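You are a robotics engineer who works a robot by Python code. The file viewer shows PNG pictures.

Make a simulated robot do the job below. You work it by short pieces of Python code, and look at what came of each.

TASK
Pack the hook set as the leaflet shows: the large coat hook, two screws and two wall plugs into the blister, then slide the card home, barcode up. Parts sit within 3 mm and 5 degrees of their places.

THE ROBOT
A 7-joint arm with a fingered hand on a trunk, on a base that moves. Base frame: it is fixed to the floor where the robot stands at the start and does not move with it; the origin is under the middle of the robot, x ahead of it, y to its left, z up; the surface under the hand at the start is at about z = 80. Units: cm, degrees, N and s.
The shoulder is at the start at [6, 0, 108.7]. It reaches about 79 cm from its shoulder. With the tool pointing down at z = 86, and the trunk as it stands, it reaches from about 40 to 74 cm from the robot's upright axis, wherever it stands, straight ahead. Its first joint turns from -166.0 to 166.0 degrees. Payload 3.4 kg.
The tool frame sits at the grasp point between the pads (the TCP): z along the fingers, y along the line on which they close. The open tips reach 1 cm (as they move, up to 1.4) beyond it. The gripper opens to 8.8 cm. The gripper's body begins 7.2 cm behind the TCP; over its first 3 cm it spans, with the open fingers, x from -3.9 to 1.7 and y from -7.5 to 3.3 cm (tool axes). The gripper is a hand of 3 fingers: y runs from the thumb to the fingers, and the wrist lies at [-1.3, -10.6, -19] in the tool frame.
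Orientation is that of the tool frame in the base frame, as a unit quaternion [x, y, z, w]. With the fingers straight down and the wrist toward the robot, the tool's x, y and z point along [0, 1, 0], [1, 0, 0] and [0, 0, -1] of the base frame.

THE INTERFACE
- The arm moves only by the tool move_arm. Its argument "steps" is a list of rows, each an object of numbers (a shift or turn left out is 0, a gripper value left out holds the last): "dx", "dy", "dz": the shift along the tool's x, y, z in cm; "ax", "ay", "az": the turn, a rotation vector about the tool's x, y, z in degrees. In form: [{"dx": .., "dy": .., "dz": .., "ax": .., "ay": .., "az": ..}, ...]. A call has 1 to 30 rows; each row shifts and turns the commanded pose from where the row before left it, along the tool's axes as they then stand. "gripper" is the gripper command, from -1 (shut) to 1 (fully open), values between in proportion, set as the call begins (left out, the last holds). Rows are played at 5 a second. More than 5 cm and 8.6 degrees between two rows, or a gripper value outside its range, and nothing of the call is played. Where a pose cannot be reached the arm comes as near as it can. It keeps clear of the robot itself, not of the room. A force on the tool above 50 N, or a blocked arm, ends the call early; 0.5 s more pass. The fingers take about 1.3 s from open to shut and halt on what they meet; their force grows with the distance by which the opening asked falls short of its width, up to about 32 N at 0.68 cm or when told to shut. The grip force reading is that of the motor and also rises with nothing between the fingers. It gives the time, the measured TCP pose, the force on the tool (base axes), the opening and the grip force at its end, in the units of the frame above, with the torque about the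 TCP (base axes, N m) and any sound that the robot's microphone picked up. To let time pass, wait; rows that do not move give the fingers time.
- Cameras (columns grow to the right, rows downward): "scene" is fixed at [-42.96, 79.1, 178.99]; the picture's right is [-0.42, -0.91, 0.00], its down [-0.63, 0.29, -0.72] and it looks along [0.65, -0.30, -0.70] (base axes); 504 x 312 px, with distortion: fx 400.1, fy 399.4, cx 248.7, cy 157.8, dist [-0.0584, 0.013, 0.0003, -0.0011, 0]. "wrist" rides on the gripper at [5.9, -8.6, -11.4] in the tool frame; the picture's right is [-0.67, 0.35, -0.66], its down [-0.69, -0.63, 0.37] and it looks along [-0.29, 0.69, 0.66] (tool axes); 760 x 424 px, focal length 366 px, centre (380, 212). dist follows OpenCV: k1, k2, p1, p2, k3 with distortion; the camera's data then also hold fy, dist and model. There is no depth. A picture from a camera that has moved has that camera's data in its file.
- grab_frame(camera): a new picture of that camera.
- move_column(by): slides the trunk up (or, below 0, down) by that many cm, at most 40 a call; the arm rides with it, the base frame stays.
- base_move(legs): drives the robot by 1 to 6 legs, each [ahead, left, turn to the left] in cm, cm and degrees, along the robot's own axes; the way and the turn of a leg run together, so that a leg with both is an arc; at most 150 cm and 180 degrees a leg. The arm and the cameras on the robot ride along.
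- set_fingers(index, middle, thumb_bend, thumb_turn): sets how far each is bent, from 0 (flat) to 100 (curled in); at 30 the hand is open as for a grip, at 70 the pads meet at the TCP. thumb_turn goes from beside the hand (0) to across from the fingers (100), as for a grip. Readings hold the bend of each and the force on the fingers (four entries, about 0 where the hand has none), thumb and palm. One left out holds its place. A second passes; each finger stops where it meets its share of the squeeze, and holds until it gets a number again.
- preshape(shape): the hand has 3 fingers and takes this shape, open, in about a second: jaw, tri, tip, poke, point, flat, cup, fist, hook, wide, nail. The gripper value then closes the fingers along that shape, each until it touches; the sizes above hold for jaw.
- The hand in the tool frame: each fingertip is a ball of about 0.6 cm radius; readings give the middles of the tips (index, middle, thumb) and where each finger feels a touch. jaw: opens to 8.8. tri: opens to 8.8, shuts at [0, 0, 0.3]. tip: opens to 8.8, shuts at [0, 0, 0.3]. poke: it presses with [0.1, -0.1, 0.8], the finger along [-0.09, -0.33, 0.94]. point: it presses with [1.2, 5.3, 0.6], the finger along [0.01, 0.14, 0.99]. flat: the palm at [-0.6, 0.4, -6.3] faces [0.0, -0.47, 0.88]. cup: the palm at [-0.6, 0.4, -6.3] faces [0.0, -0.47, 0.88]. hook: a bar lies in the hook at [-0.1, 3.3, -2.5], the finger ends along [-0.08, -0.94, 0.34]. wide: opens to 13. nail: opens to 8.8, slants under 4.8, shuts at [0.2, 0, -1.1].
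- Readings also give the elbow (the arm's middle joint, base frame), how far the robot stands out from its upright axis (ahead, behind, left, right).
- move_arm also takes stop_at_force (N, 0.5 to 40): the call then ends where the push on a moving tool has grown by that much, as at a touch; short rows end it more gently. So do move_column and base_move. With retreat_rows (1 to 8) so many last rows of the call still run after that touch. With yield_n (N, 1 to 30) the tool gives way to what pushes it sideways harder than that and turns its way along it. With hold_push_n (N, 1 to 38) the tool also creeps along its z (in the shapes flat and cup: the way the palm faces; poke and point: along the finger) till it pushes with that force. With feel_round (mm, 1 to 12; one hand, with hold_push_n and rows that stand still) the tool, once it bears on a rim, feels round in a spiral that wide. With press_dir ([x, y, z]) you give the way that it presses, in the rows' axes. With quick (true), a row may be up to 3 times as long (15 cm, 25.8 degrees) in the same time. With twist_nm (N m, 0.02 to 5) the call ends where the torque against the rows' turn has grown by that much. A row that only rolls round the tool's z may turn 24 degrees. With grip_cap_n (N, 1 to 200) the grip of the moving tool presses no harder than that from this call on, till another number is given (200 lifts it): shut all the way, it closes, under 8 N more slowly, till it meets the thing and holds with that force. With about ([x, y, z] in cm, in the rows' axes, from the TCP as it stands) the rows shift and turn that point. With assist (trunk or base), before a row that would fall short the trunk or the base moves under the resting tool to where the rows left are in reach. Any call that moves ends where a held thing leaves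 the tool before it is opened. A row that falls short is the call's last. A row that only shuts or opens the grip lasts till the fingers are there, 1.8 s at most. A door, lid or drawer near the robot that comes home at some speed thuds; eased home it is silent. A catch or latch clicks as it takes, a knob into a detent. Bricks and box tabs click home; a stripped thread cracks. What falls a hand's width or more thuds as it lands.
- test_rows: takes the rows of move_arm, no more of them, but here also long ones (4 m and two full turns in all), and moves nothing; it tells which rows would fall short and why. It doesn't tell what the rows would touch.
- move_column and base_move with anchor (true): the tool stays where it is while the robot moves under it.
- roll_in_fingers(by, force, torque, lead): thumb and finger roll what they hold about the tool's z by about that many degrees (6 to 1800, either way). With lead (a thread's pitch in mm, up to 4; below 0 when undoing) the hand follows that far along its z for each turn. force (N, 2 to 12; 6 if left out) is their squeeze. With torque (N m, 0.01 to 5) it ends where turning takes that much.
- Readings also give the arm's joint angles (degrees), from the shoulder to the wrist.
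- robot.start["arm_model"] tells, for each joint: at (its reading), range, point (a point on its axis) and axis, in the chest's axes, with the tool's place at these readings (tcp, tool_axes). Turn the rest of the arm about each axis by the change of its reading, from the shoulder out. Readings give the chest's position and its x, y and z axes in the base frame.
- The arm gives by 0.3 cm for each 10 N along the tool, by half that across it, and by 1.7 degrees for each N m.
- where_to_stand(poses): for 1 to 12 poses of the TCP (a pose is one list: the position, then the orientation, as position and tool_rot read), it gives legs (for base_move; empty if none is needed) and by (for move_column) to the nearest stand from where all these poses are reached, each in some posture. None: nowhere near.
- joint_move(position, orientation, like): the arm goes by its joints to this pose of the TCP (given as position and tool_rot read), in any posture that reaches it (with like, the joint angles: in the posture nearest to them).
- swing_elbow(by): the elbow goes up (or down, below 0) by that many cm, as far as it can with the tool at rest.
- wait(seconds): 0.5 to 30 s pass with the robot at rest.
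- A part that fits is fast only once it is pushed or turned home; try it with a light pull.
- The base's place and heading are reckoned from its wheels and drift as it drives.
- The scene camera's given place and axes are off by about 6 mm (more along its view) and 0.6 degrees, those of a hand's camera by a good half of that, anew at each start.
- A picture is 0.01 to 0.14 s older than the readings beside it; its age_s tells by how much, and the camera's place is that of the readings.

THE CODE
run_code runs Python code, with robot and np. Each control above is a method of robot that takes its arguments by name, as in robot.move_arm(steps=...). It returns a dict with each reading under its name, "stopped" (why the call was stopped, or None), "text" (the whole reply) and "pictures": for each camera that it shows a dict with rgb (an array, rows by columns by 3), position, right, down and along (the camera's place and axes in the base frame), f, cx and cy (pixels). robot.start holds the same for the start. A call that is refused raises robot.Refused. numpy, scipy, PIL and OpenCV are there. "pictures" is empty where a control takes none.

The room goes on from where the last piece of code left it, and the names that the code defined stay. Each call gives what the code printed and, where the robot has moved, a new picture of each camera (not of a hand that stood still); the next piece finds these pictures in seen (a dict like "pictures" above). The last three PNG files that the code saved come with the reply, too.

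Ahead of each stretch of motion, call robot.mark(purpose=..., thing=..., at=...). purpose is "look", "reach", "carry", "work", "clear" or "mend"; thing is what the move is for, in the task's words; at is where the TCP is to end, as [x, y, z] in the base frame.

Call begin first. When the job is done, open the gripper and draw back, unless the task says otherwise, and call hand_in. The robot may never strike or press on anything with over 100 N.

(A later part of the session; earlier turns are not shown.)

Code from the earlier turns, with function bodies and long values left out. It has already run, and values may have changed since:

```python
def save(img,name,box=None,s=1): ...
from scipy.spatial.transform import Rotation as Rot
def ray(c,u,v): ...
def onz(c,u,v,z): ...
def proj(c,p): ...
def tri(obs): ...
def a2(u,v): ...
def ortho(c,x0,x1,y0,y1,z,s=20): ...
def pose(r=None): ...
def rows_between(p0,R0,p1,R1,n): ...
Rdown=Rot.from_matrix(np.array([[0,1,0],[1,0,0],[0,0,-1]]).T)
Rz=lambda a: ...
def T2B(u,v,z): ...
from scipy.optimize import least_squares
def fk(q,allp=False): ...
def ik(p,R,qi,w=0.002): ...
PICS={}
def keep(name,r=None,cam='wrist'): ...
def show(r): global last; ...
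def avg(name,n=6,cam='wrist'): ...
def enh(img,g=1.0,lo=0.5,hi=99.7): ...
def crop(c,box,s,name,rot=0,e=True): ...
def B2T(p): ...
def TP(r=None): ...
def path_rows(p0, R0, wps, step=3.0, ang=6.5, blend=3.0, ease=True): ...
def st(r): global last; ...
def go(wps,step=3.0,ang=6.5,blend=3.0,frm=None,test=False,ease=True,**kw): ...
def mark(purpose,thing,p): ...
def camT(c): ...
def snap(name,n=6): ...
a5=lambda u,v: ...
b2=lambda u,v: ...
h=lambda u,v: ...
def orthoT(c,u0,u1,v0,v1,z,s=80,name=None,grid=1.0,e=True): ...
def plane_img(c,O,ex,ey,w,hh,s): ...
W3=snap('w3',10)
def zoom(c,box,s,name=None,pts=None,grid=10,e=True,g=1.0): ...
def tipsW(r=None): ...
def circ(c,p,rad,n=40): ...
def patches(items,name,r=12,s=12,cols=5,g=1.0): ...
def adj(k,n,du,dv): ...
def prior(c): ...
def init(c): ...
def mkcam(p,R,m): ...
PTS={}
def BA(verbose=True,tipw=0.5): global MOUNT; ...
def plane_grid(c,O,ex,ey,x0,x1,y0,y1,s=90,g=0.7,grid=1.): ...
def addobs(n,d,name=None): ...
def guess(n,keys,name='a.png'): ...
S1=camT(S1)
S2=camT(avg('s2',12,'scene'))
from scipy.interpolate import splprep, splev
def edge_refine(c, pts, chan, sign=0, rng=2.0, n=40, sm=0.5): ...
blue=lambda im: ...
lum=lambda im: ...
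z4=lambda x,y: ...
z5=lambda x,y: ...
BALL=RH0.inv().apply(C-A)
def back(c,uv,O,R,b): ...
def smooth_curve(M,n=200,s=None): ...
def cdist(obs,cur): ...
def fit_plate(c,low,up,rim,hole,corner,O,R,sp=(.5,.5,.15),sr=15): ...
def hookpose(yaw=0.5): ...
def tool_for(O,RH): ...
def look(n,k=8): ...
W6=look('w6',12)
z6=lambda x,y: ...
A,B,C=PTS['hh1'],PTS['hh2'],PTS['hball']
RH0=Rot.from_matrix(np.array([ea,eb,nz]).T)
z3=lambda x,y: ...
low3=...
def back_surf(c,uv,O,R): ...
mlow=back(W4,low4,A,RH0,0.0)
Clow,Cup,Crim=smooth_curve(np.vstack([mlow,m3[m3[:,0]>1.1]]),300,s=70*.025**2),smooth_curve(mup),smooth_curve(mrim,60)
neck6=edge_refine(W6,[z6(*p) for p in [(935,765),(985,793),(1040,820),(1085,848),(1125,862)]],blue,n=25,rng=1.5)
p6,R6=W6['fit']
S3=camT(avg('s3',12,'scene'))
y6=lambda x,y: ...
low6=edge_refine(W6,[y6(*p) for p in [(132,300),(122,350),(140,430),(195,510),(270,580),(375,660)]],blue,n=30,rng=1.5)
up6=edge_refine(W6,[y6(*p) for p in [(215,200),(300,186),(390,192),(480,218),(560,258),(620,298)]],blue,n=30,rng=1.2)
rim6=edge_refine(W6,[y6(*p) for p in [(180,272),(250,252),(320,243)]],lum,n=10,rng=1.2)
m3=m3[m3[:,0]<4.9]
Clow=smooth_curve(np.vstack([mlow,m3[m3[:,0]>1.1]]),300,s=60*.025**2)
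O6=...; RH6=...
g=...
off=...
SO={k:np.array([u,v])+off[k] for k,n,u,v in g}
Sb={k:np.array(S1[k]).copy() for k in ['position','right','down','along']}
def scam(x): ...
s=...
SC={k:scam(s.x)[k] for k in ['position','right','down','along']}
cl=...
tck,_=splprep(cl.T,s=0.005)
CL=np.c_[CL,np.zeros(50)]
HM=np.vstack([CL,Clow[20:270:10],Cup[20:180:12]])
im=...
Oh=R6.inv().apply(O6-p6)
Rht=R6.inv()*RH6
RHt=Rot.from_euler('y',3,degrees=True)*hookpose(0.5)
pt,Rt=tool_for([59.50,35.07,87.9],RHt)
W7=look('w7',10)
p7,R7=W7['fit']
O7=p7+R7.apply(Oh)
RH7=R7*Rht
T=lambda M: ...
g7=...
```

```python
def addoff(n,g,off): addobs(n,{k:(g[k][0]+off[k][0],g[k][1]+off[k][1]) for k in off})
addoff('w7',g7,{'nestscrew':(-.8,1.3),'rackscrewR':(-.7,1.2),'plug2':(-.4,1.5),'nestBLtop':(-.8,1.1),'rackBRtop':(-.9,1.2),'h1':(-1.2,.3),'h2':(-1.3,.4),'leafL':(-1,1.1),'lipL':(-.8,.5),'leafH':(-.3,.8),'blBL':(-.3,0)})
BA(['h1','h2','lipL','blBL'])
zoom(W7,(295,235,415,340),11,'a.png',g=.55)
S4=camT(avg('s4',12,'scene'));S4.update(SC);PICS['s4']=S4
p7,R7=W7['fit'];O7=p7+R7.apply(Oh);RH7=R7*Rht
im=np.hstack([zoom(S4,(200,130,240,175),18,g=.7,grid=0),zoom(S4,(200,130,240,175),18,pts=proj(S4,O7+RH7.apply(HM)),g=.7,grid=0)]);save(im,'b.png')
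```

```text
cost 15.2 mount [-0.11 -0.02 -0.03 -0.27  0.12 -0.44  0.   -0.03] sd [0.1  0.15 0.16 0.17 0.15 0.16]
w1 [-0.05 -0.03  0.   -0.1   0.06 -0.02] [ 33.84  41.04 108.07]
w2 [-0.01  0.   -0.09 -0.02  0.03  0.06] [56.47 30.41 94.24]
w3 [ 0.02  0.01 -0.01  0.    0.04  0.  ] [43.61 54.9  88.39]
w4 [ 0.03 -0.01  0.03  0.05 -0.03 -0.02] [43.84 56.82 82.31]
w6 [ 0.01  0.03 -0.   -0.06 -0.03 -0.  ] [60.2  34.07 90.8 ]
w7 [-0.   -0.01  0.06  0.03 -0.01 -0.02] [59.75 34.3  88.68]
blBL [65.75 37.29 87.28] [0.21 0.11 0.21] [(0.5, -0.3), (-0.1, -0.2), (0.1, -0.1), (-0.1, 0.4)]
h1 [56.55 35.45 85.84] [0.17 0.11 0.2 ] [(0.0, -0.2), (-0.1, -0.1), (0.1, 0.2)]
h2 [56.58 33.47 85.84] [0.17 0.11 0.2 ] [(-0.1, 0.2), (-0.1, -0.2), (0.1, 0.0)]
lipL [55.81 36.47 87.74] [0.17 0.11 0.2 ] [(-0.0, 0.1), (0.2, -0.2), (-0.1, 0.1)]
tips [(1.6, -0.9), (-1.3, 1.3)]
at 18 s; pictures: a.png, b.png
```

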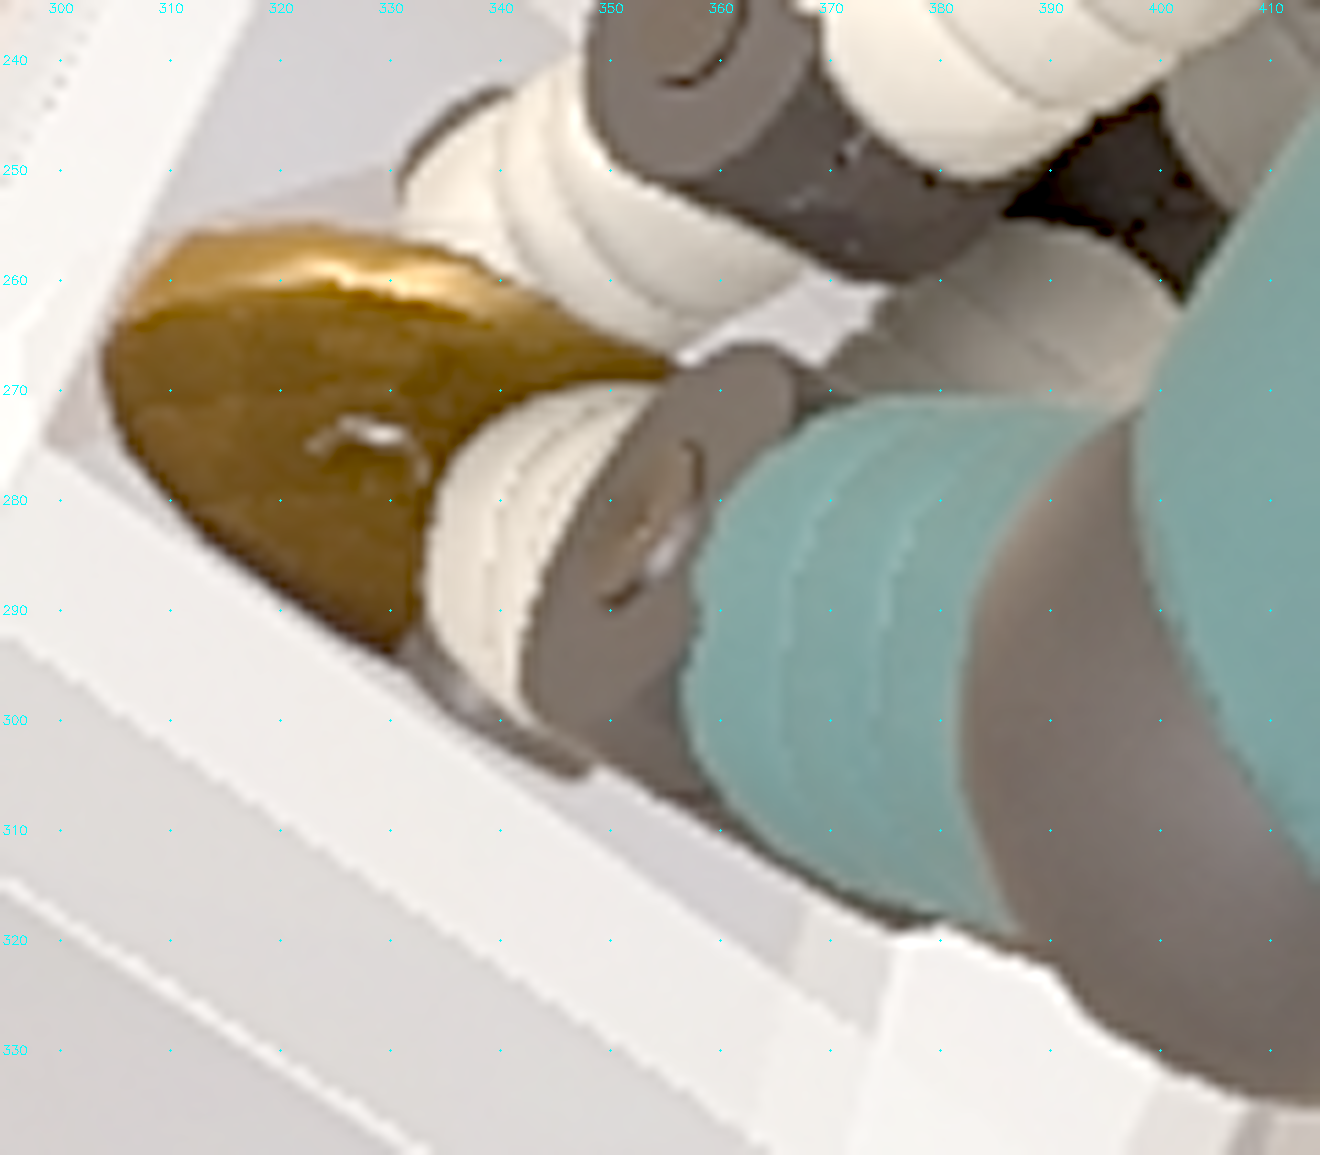

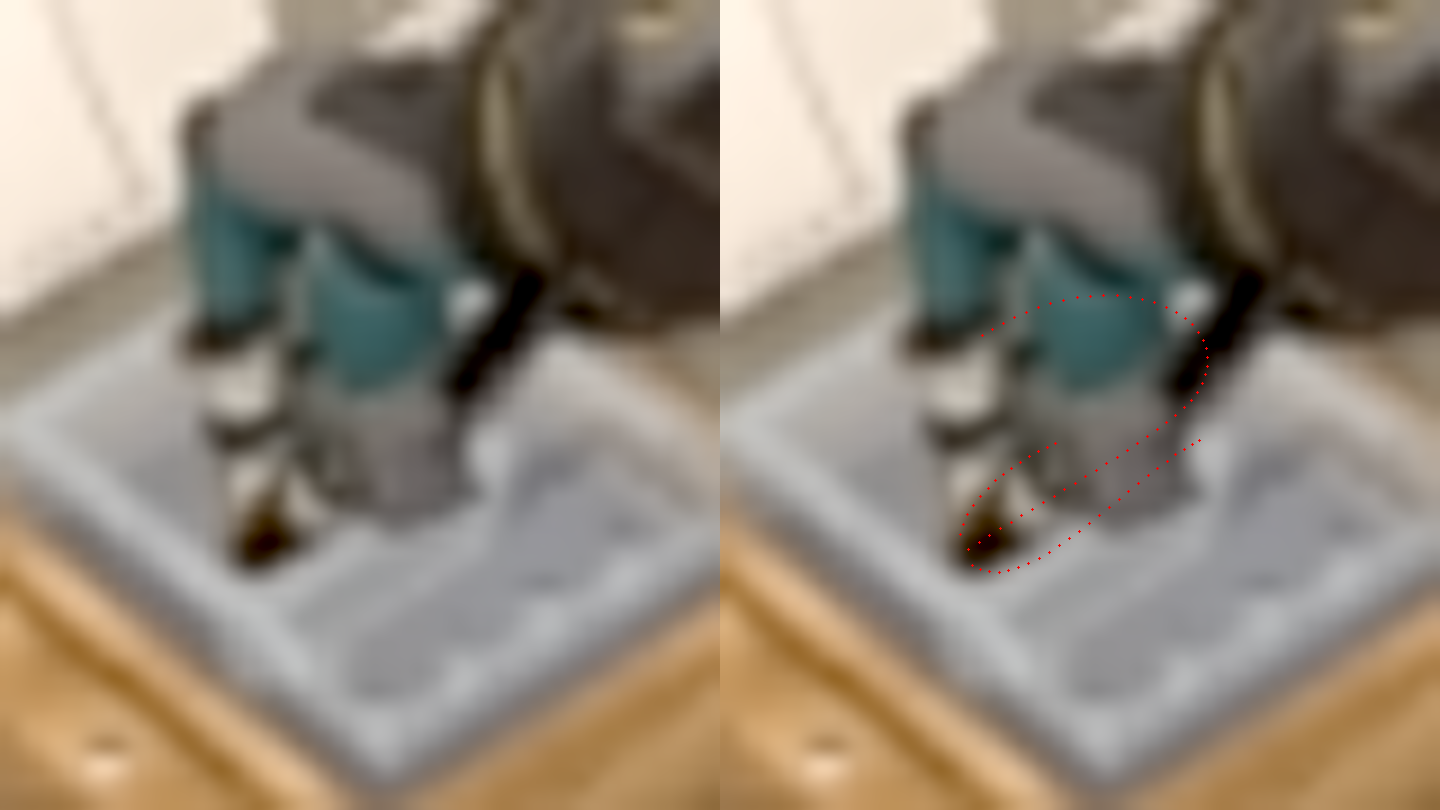

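```python
y7=lambda x,y:(295+(x+.5)/11-.5,235+(y+.5)/11-.5)
low7=edge_refine(W7,[y7(*p) for p in [(110,330),(102,375),(122,445),(185,520),(280,592),(380,655)]],blue,n=30,rng=1.2)
up7=edge_refine(W7,[y7(*p) for p in [(200,234),(300,225),(400,235),(480,260),(570,308),(650,355)]],blue,n=30,rng=1.0)
rim7=edge_refine(W7,[y7(*p) for p in [(150,320),(220,300),(300,288)]],lum,n=10,rng=1.2)
O7b,RH7b=fit_plate(W7,low7,up7,rim7,np.array(y7(368,452)),np.array(y7(185,238)),O7,RH7,sp=(.15,.1,.12),sr=10)
print(O7b,np.degrees((RH7b*hookpose(0).inv()).as_rotvec()),R7.inv().apply(O7b-p7),(R7.inv()*RH7b).as_matrix().T.ravel())
print('ball',O7b+RH7b.apply(BALL),'bend',O7b+RH7b.apply([6,2.4,0]))
T=lambda M:proj(W7,O7b+RH7b.apply(M))
zoom(W7,(295,235,415,340),11,'a.png',pts=np.vstack([T(Clow[20:270:3]),T(Cup[15:185:4]),T(Crim[::4])]),g=.6,grid=0)
zoom(W7,(330,150,480,380),5,'b.png',pts=T(CL),g=.6,grid=0);
```

```text
fit [-0.31 -0.   -0.05  4.75  4.99  7.15] sd [0.03 0.07 0.08 0.47 1.6  0.88] cost 22.715599343993347
[59.27 35.41 87.83] [ 5.42 -1.16  7.46] [ 0.99 -0.68  0.85] [-0.98  0.18  0.03  0.19  0.97  0.13 -0.01  0.13 -0.99]
ball [64.29 33.08 87.68] bend [62.43 29.79 87.34]
at 18 s; pictures: a.png, b.png
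```

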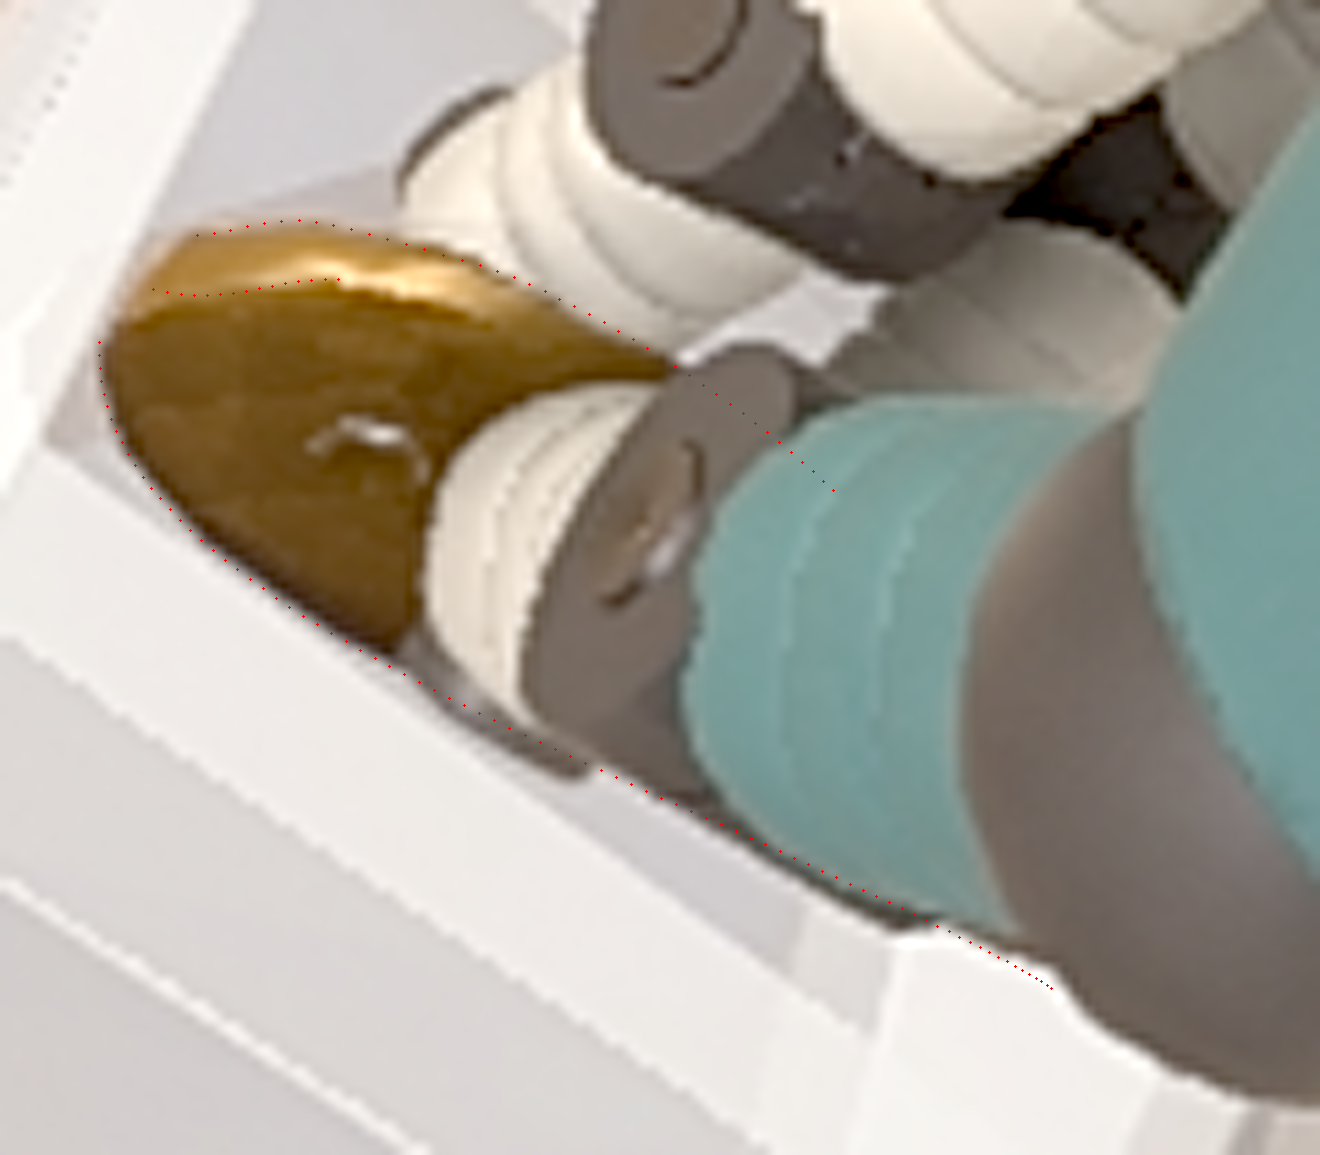

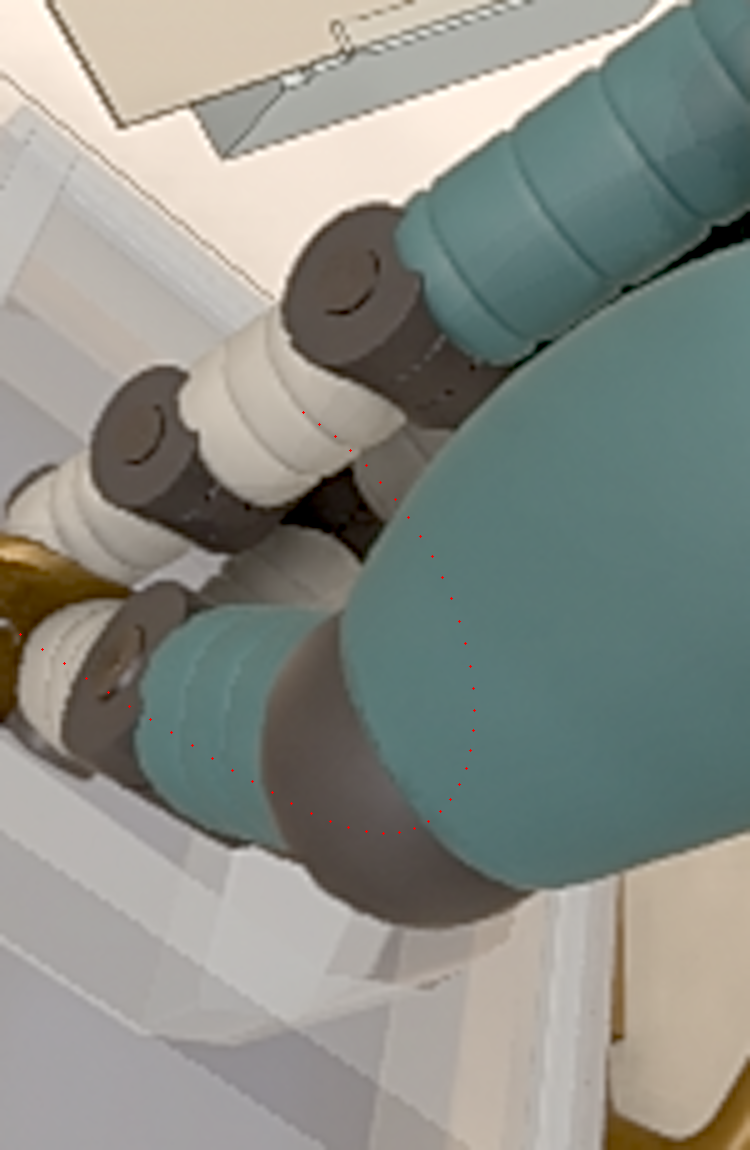

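```python
Oh=R7.inv().apply(O7b-p7);Rht=R7.inv()*RH7b
RHt=Rot.from_euler('x',2.5,degrees=True)*Rot.from_euler('y',0,degrees=True)*hookpose(0.3)
pa,Rt=tool_for([59.50,35.07,87.85],RHt);pt=pa-[0,0,.55];print(pt,np.degrees((Rt*Rdown.inv()).as_rotvec()))
go([(pa,Rt),(pt,Rt)],step=0.3,ang=2.5,blend=.1,frm=(p7,R7),stop_at_force=3)
W8=look('w8',10)
p8,R8=W8['fit'];O8=p8+R8.apply(Oh);RH8=R8*Rht;print(O8,np.degrees((RH8*hookpose(0).inv()).as_rotvec()))
T=lambda M:proj(W8,O8+RH8.apply(M))
zoom(W8,(285,225,425,350),10,'a.png',pts=np.vstack([T(Clow[20:270:5]),T(Cup[20:180:6])]),g=.6,grid=0)
g8=guess('w8',['nestscrew','rackscrewR','plug2','nestBLtop','rackBRtop','blBL','h1','h2','leafL','lipL','leafH'],'b.png')
```

```text
[59.87 33.96 88.19] [  1.37  -7.27 -10.61]
T [59.84 34.16 88.06] rot [  1.21  -7.51 -10.63] F [ 0.32 -0.31  0.1 ] tq [-0.01  0.   -0.01] gap 0.01 grip 13.9 ff [11.9, 1.7, 0.0, 0.0, 13.9, 0.0] stopped None t 19.8
  q [-17.7, 51.2, -25.2, 83.2, 60.2, 8.6, -36.9] tips [[0.29, -0.03, 0.2], [-0.87, 0.47, 0.22], [-0.03, -1.01, 0.14]] chest [-16.86, 31.45, 108.71]
   ['touch: [[0.32, -0.36, 0.21], [-0.98, -0.11, 0.26], [0.04, -0.69, 0.18]]', "joints allow a turn about the tool's z of: [70.0, -80.0]"]
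w8 [59.82 34.07 88.15] [  1.26  -7.51 -10.68]
[59.46 35.18 87.25] [ 2.37 -0.24  0.23]
at 20 s; pictures: scene, wrist, a.png, b.png
```

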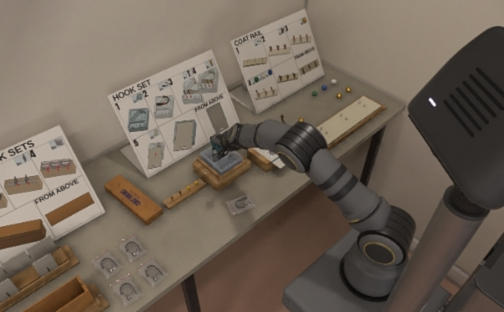

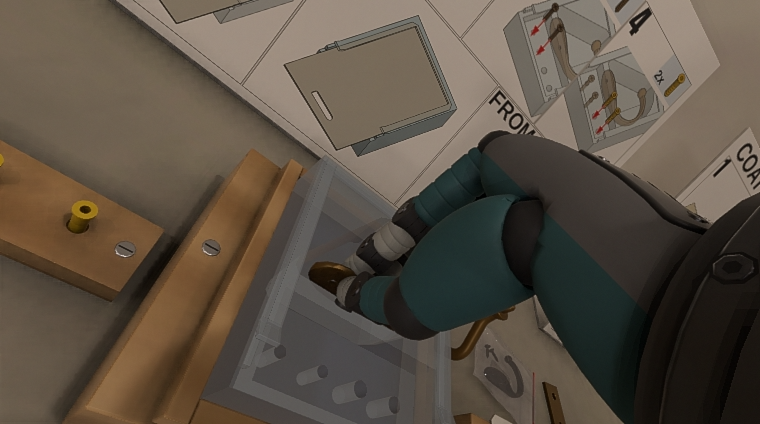

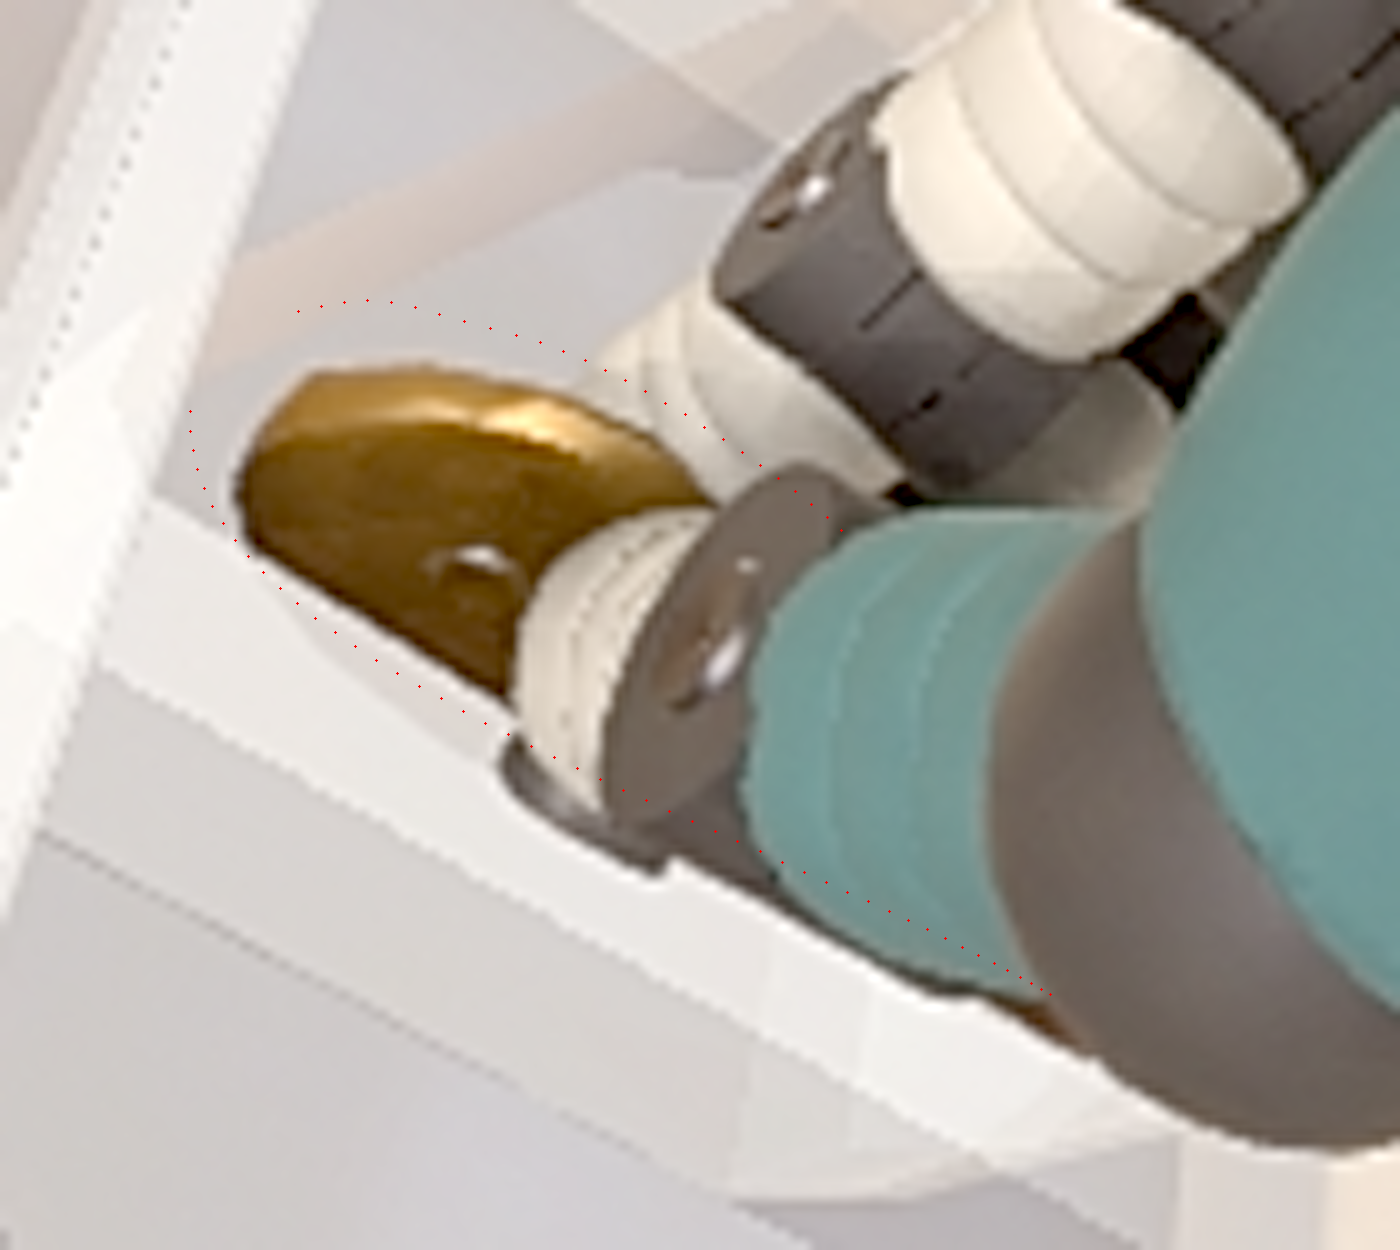

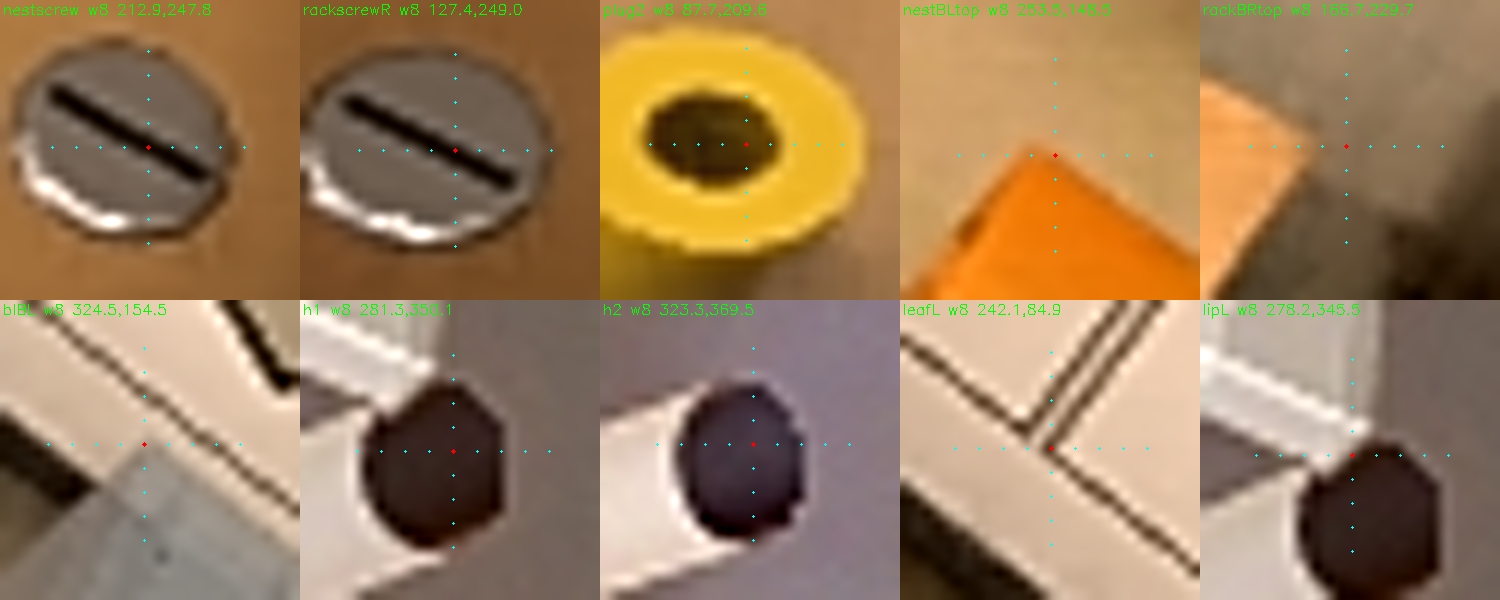

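```python
addoff('w8',g8,{'nestscrew':(-2.1,-.7),'rackscrewR':(-2.4,-.4),'plug2':(-2.8,-.5),'nestBLtop':(-1.6,-.8),'rackBRtop':(-2.5,-.6),'h1':(-1.5,1.2),'h2':(-1.1,1.4),'leafL':(-1.3,-.5),'lipL':(-2.3,1.7),'blBL':(0,-.5)})
BA(['h1','h2','lipL','blBL','fwallL'])
p8,R8=W8['fit'];O8=p8+R8.apply(Oh);RH8=R8*Rht
y8=lambda x,y:(285+(x+.5)/10-.5,225+(y+.5)/10-.5)
low8=np.vstack([edge_refine(W8,[y8(*p) for p in [(248,462),(235,500),(245,540)]],blue,n=10,rng=1.2),edge_refine(W8,[y8(*p) for p in [(290,615),(340,660),(410,715),(480,762)]],blue,n=15,rng=1.2)])
up8=edge_refine(W8,[y8(*p) for p in [(330,372),(420,365),(510,380),(590,410),(660,452),(700,485)]],blue,n=30,rng=1.0)
rim8=edge_refine(W8,[y8(*p) for p in [(285,445),(360,432),(430,422)]],lum,n=10,rng=1.2)
neck8=edge_refine(W8,[y8(*p) for p in [(990,1007),(1030,1027),(1075,1052)]],blue,n=6,rng=1.2)
for L in (low8,np.vstack([low8,neck8])):
    O8b,RH8b=fit_plate(W8,L,up8,rim8,np.array(y8(478,580)),np.array(y8(312,373)),O8,RH8,sp=(.15,.15,.12),sr=10)
    print(O8b,np.degrees((RH8b*hookpose(0).inv()).as_rotvec()),R8.inv().apply(O8b-p8))
    print('ball',O8b+RH8b.apply(BALL),'bend',O8b+RH8b.apply([6,2.4,0]))
T=lambda M:proj(W8,O8b+RH8b.apply(M))
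zoom(W8,(285,225,425,350),10,'a.png',pts=np.vstack([T(Clow[20:270:5]),T(Cup[20:180:6])]),g=1.3,grid=0)
S5=camT(avg('s5',12,'scene'));S5.update(SC);PICS['s5']=S5
im=np.hstack([zoom(S5,(200,130,240,175),18,g=.7,grid=0),zoom(S5,(200,130,240,175),18,pts=proj(S5,O8b+RH8b.apply(HM)),g=.7,grid=0)]);save(im,'b.png')
print(tipsW())
```

```text
cost 21.9 mount [-0.11 -0.02 -0.01 -0.23  0.13 -0.44  0.   -0.03] sd [0.1  0.14 0.15 0.17 0.14 0.16]
w1 [-0.06 -0.03 -0.   -0.09  0.08 -0.02] [ 33.83  41.04 108.07]
w2 [-0.02  0.02 -0.09 -0.02  0.01  0.04] [56.46 30.43 94.24]
w3 [ 0.01  0.02 -0.01  0.01  0.03  0.  ] [43.61 54.9  88.39]
w4 [ 0.03 -0.01  0.03  0.05 -0.04 -0.01] [43.84 56.82 82.31]
w6 [-0.01  0.05  0.01 -0.02 -0.05 -0.01] [60.18 34.08 90.82]
w7 [-0.02  0.01  0.08  0.05  0.   -0.03] [59.73 34.32 88.7 ]
w8 [ 0.07 -0.05 -0.03 -0.07  0.04  0.04] [59.89 34.02 88.12]
blBL [65.67 37.31 87.37] [0.19 0.11 0.19] [(0.7, -0.2), (-0.2, -0.3), (0.2, 0.0), (0.1, 0.3), (-0.3, 0.0)]
h1 [56.54 35.48 85.88] [0.16 0.11 0.18] [(-0.0, -0.2), (-0.1, 0.0), (0.2, 0.2), (-0.1, -0.1)]
h2 [56.56 33.5  85.88] [0.16 0.11 0.18] [(-0.1, 0.2), (-0.1, -0.1), (0.2, 0.0), (-0.1, -0.1)]
fwallL [54.84 36.65 87.16] [0.15 0.11 0.19] [(0.0, -0.0), (-0.0, 0.0)]
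lipL [55.8  36.49 87.75] [0.15 0.11 0.18] [(-0.1, 0.1), (0.1, -0.0), (-0.2, 0.2), (0.2, -0.3)]
tips [(1.7, -0.8), (-1.2, 1.4)]
fit [ 0.27 -0.14 -0.01 -0.2   0.65 -1.02] sd [0.05 0.07 0.1  0.57 1.66 0.84] cost 22.785417260185355
[59.38 34.85 87.2 ] [ 2.95  0.02 -0.75] [ 0.7  -0.76  0.85]
ball [64.03 31.83 87.05] bend [61.71 28.83 86.89]
fit [ 0.28 -0.12 -0.03 -0.5   0.01 -0.86] sd [0.05 0.07 0.09 0.52 1.32 0.8 ] cost 23.73438046819106
[59.4  34.84 87.18] [ 2.31  0.31 -0.58] [ 0.69 -0.75  0.87]
ball [64.05 31.83 87.04] bend [61.74 28.82 86.93]
[[59.89 34.46 87.87]
 [60.17 33.22 87.87]
 [58.87 34.32 87.79]]
at 20 s; pictures: a.png, b.png
```

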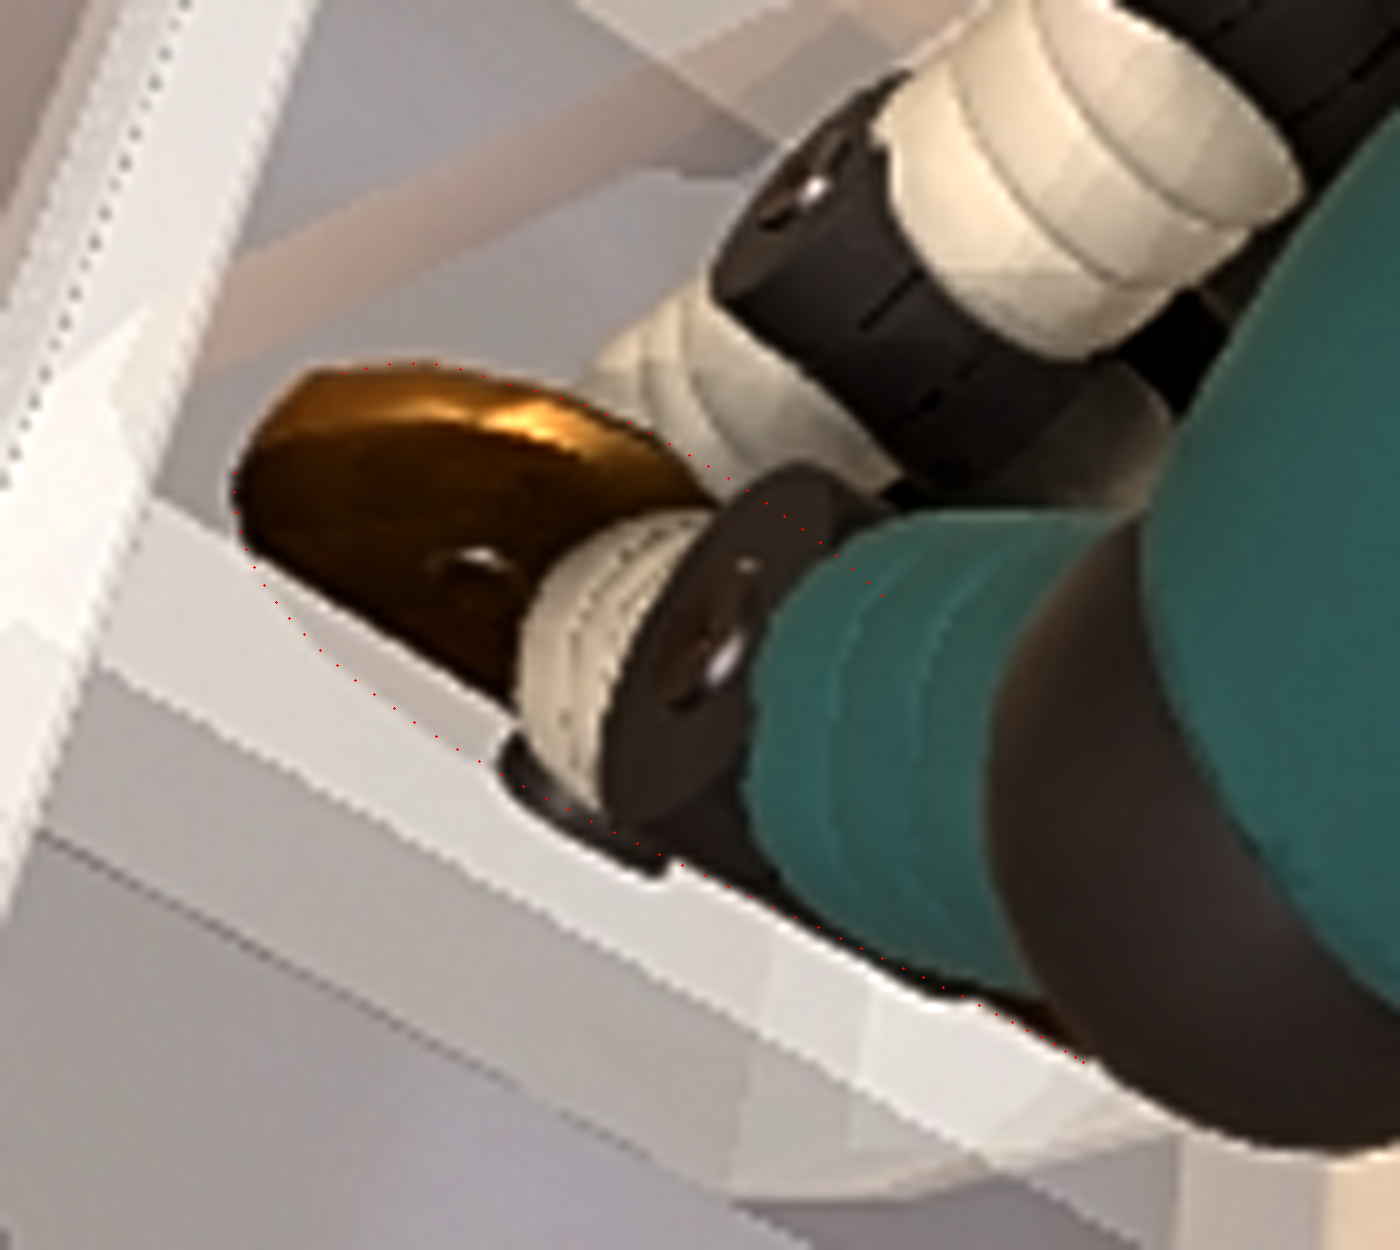

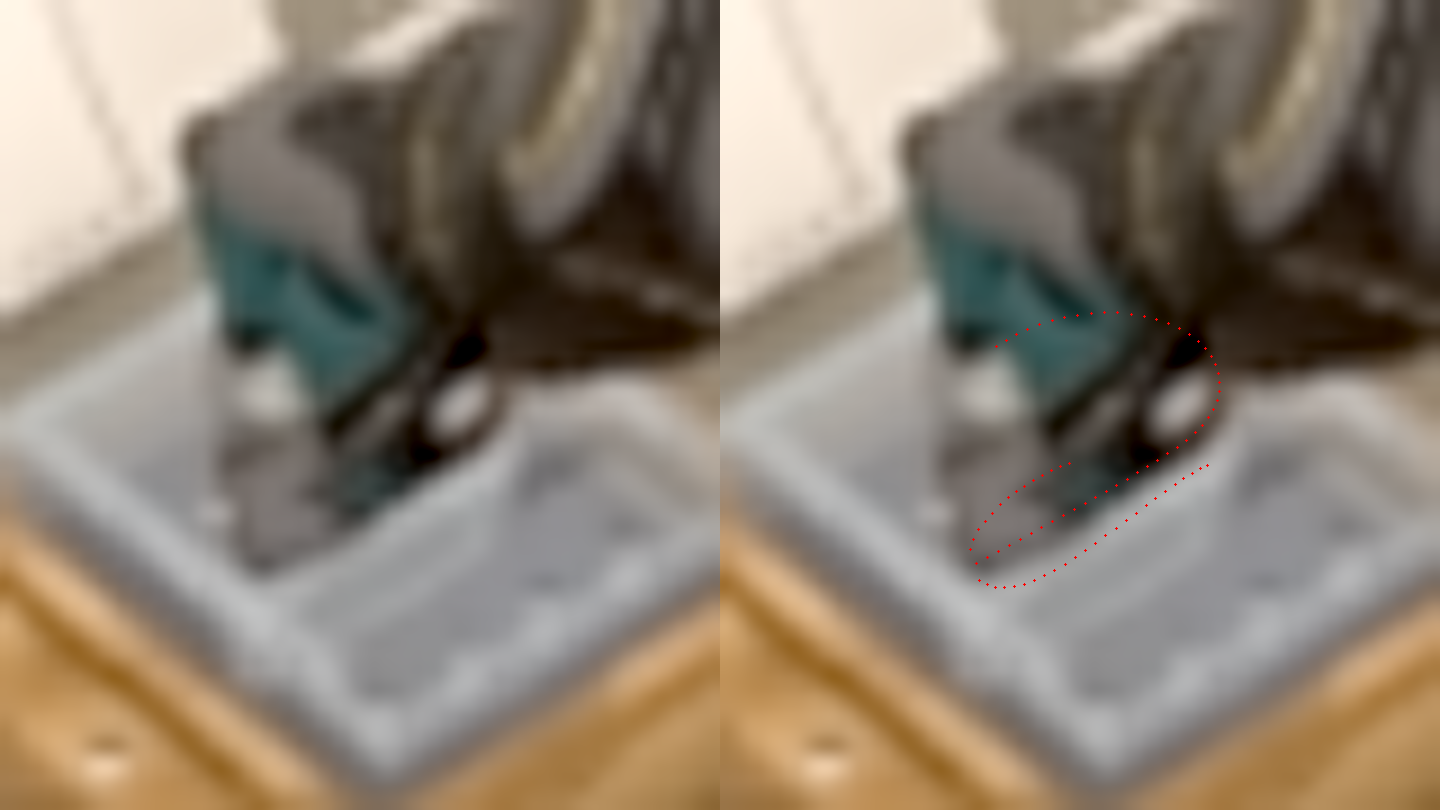

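```python
pt=p8+[0.1,0.22,0.0]
go([(pt,R8)],frm=(p8,R8))
mark('clear','large coat hook',pt)
r=robot.move_arm(steps=[{}],gripper=-0.6);st(r)
W9=look('w9',8)
zoom(W9,(240,190,470,400),6,'a.png',g=.8,grid=0);
```

```text
T [59.75 34.27 88.19] rot [  1.21  -7.51 -10.63] F [-0.15 -0.48 -0.2 ] tq [-0.03  0.03 -0.03] gap 0.01 grip 14.1 ff [11.8, 1.6, 0.1, 0.1, 13.5, 0.0] stopped None t 20.4
  q [-18.6, 51.5, -26.0, 83.0, 60.1, 9.0, -36.1] tips [[0.29, -0.03, 0.2], [-0.87, 0.47, 0.22], [-0.03, -1.01, 0.14]] chest [-16.87, 31.45, 108.71]
   ['touch: [[0.35, -0.27, 0.2], [-0.97, -0.06, 0.2], [0.04, -0.65, 0.17]]', "joints allow a turn about the tool's z of: [70.0, -80.0]"]
T [59.72 34.26 88.2 ] rot [  1.21  -7.51 -10.63] F [-1.93  0.52  0.1 ] tq [ 0.03  0.01 -0.05] gap 1.64 grip 0.0 ff [0.0, 0.0, 0.0, 0.0, 1.5, 0.1] stopped None t 22.2
  q [-18.6, 51.5, -26.1, 83.0, 60.0, 9.0, -36.0] tips [[0.43, 1.5, 0.28], [-1.0, 1.38, 0.25], [0.09, -1.66, 0.32]] chest [-16.88, 31.44, 108.71]
   ['mean force: [0.15, -0.14, 0.04]', 'touch: [-, -, [0.21, -1.94, 1.01]]', "joints allow a turn about the tool's z of: [70.0, -80.0]"]
w9 [59.78 34.26 88.18] [  1.21  -7.52 -10.58]
at 22 s; pictures: scene, wrist, a.png
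```

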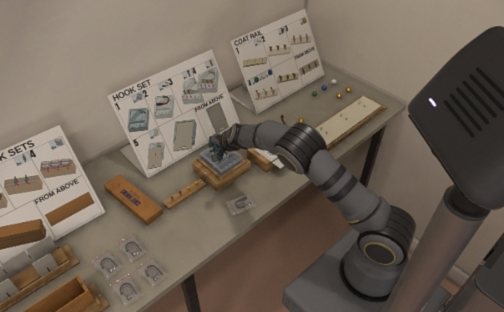

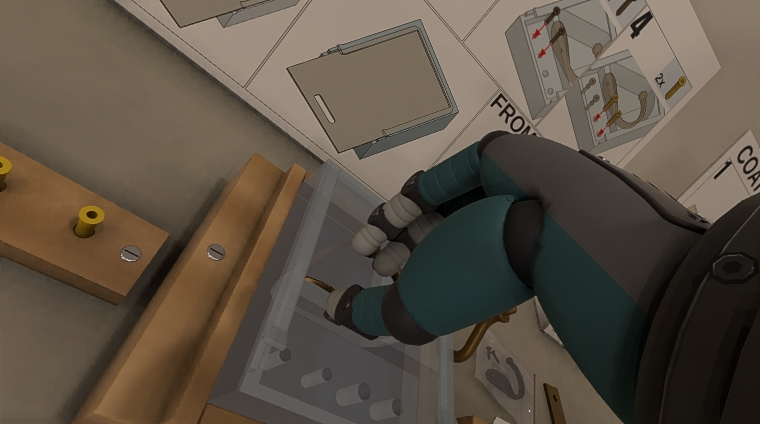

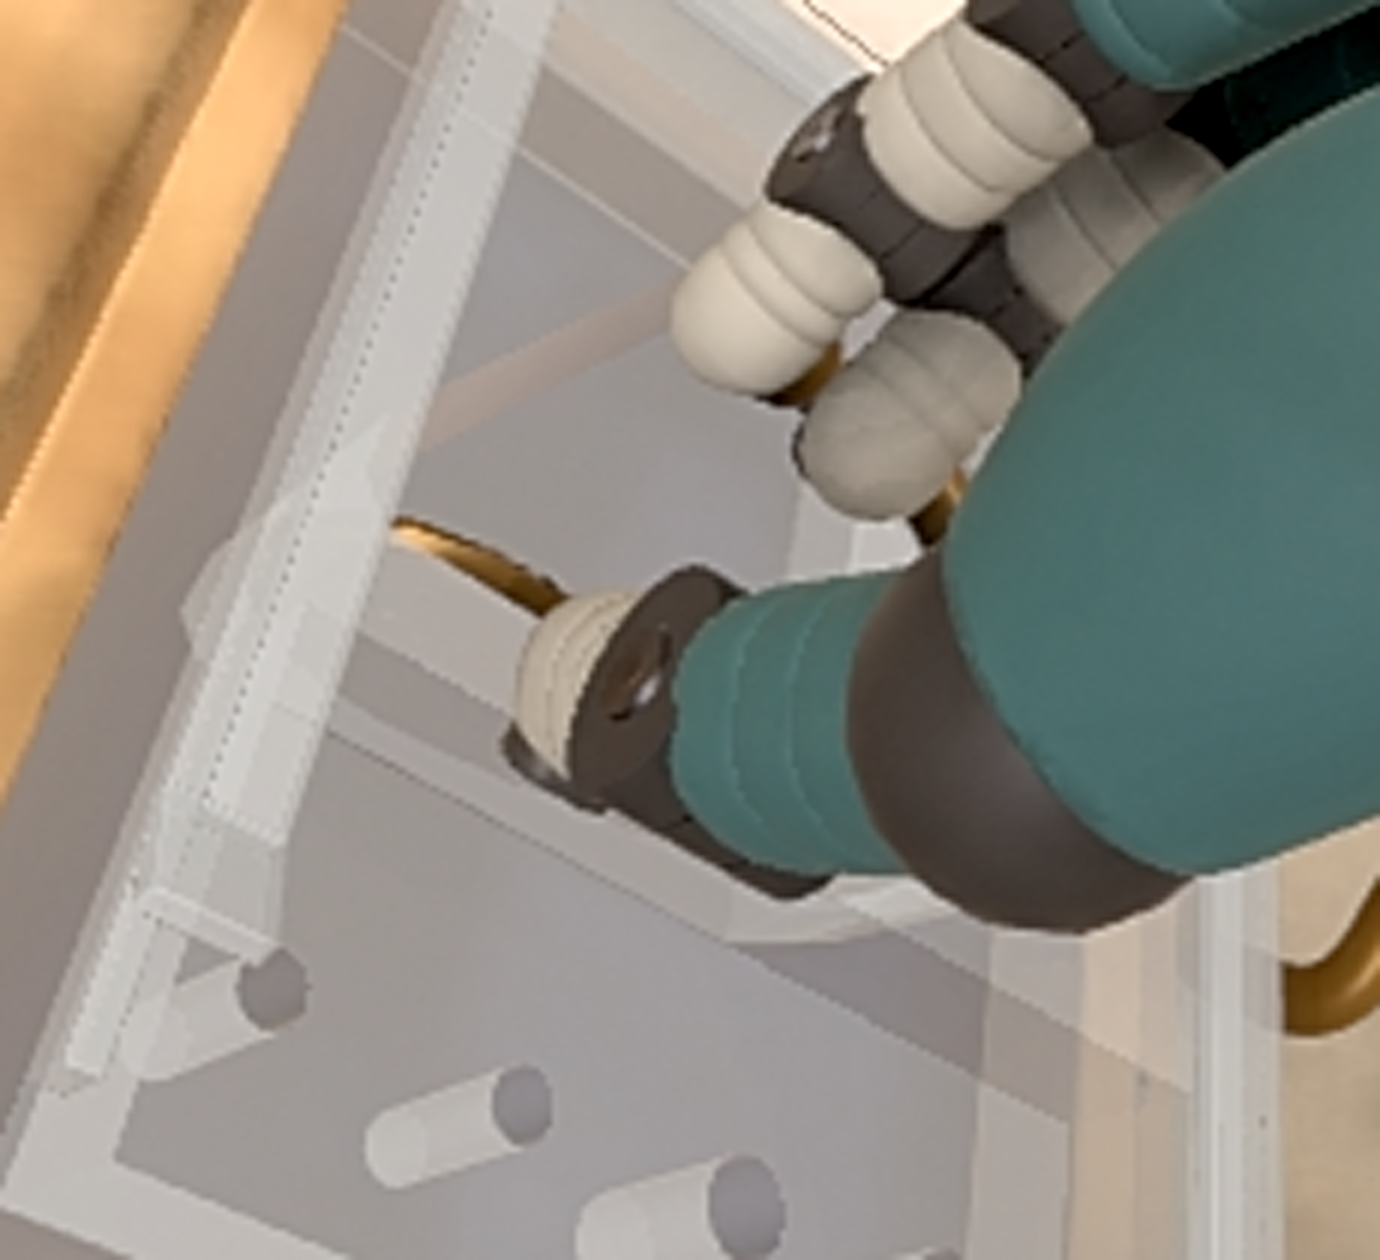

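```python
p9,R9=W9['fit'];tgt=np.array([57.3,33.0,93.0])
mark('clear','large coat hook',tgt)
go([(p9+[0,0,2.5],R9),(tgt,Rdown)],step=1.8,ang=5,blend=1.5,frm=(p9,R9))
W10=look('w10',12)
zoom(W10,(160,150,440,424),5,'a.png',g=.9,grid=0)
g10=guess('w10',['nestscrew','rackscrewR','plug2','plug1','nestBLtop','nestFLtop','rackBRtop','blBL','h1','h2','h3','h4','leafL','lipL','fwallL'],'b.png')
```

```text
T [57.29 32.92 92.86] rot [-0.16  0.03  0.02] F [-0.4  -0.92  0.5 ] tq [ 0.01  0.03 -0.01] gap 1.89 grip 0.1 ff [0.0, 0.0, 0.0, 0.1, 0.0, 0.0] stopped None t 23.8
  q [-17.8, 44.9, -30.9, 82.7, 51.3, 26.2, -39.5] tips [[0.43, 1.5, 0.28], [-1.0, 1.38, 0.25], [-0.02, -1.63, 0.22]] chest [-16.87, 31.44, 108.71]
   ["joints allow a turn about the tool's z of: [90.0, -70.0]"]
w10 [57.39 32.85 92.88] [-0.12 -0.04  0.11]
at 24 s; pictures: scene, wrist, a.png, b.png
```

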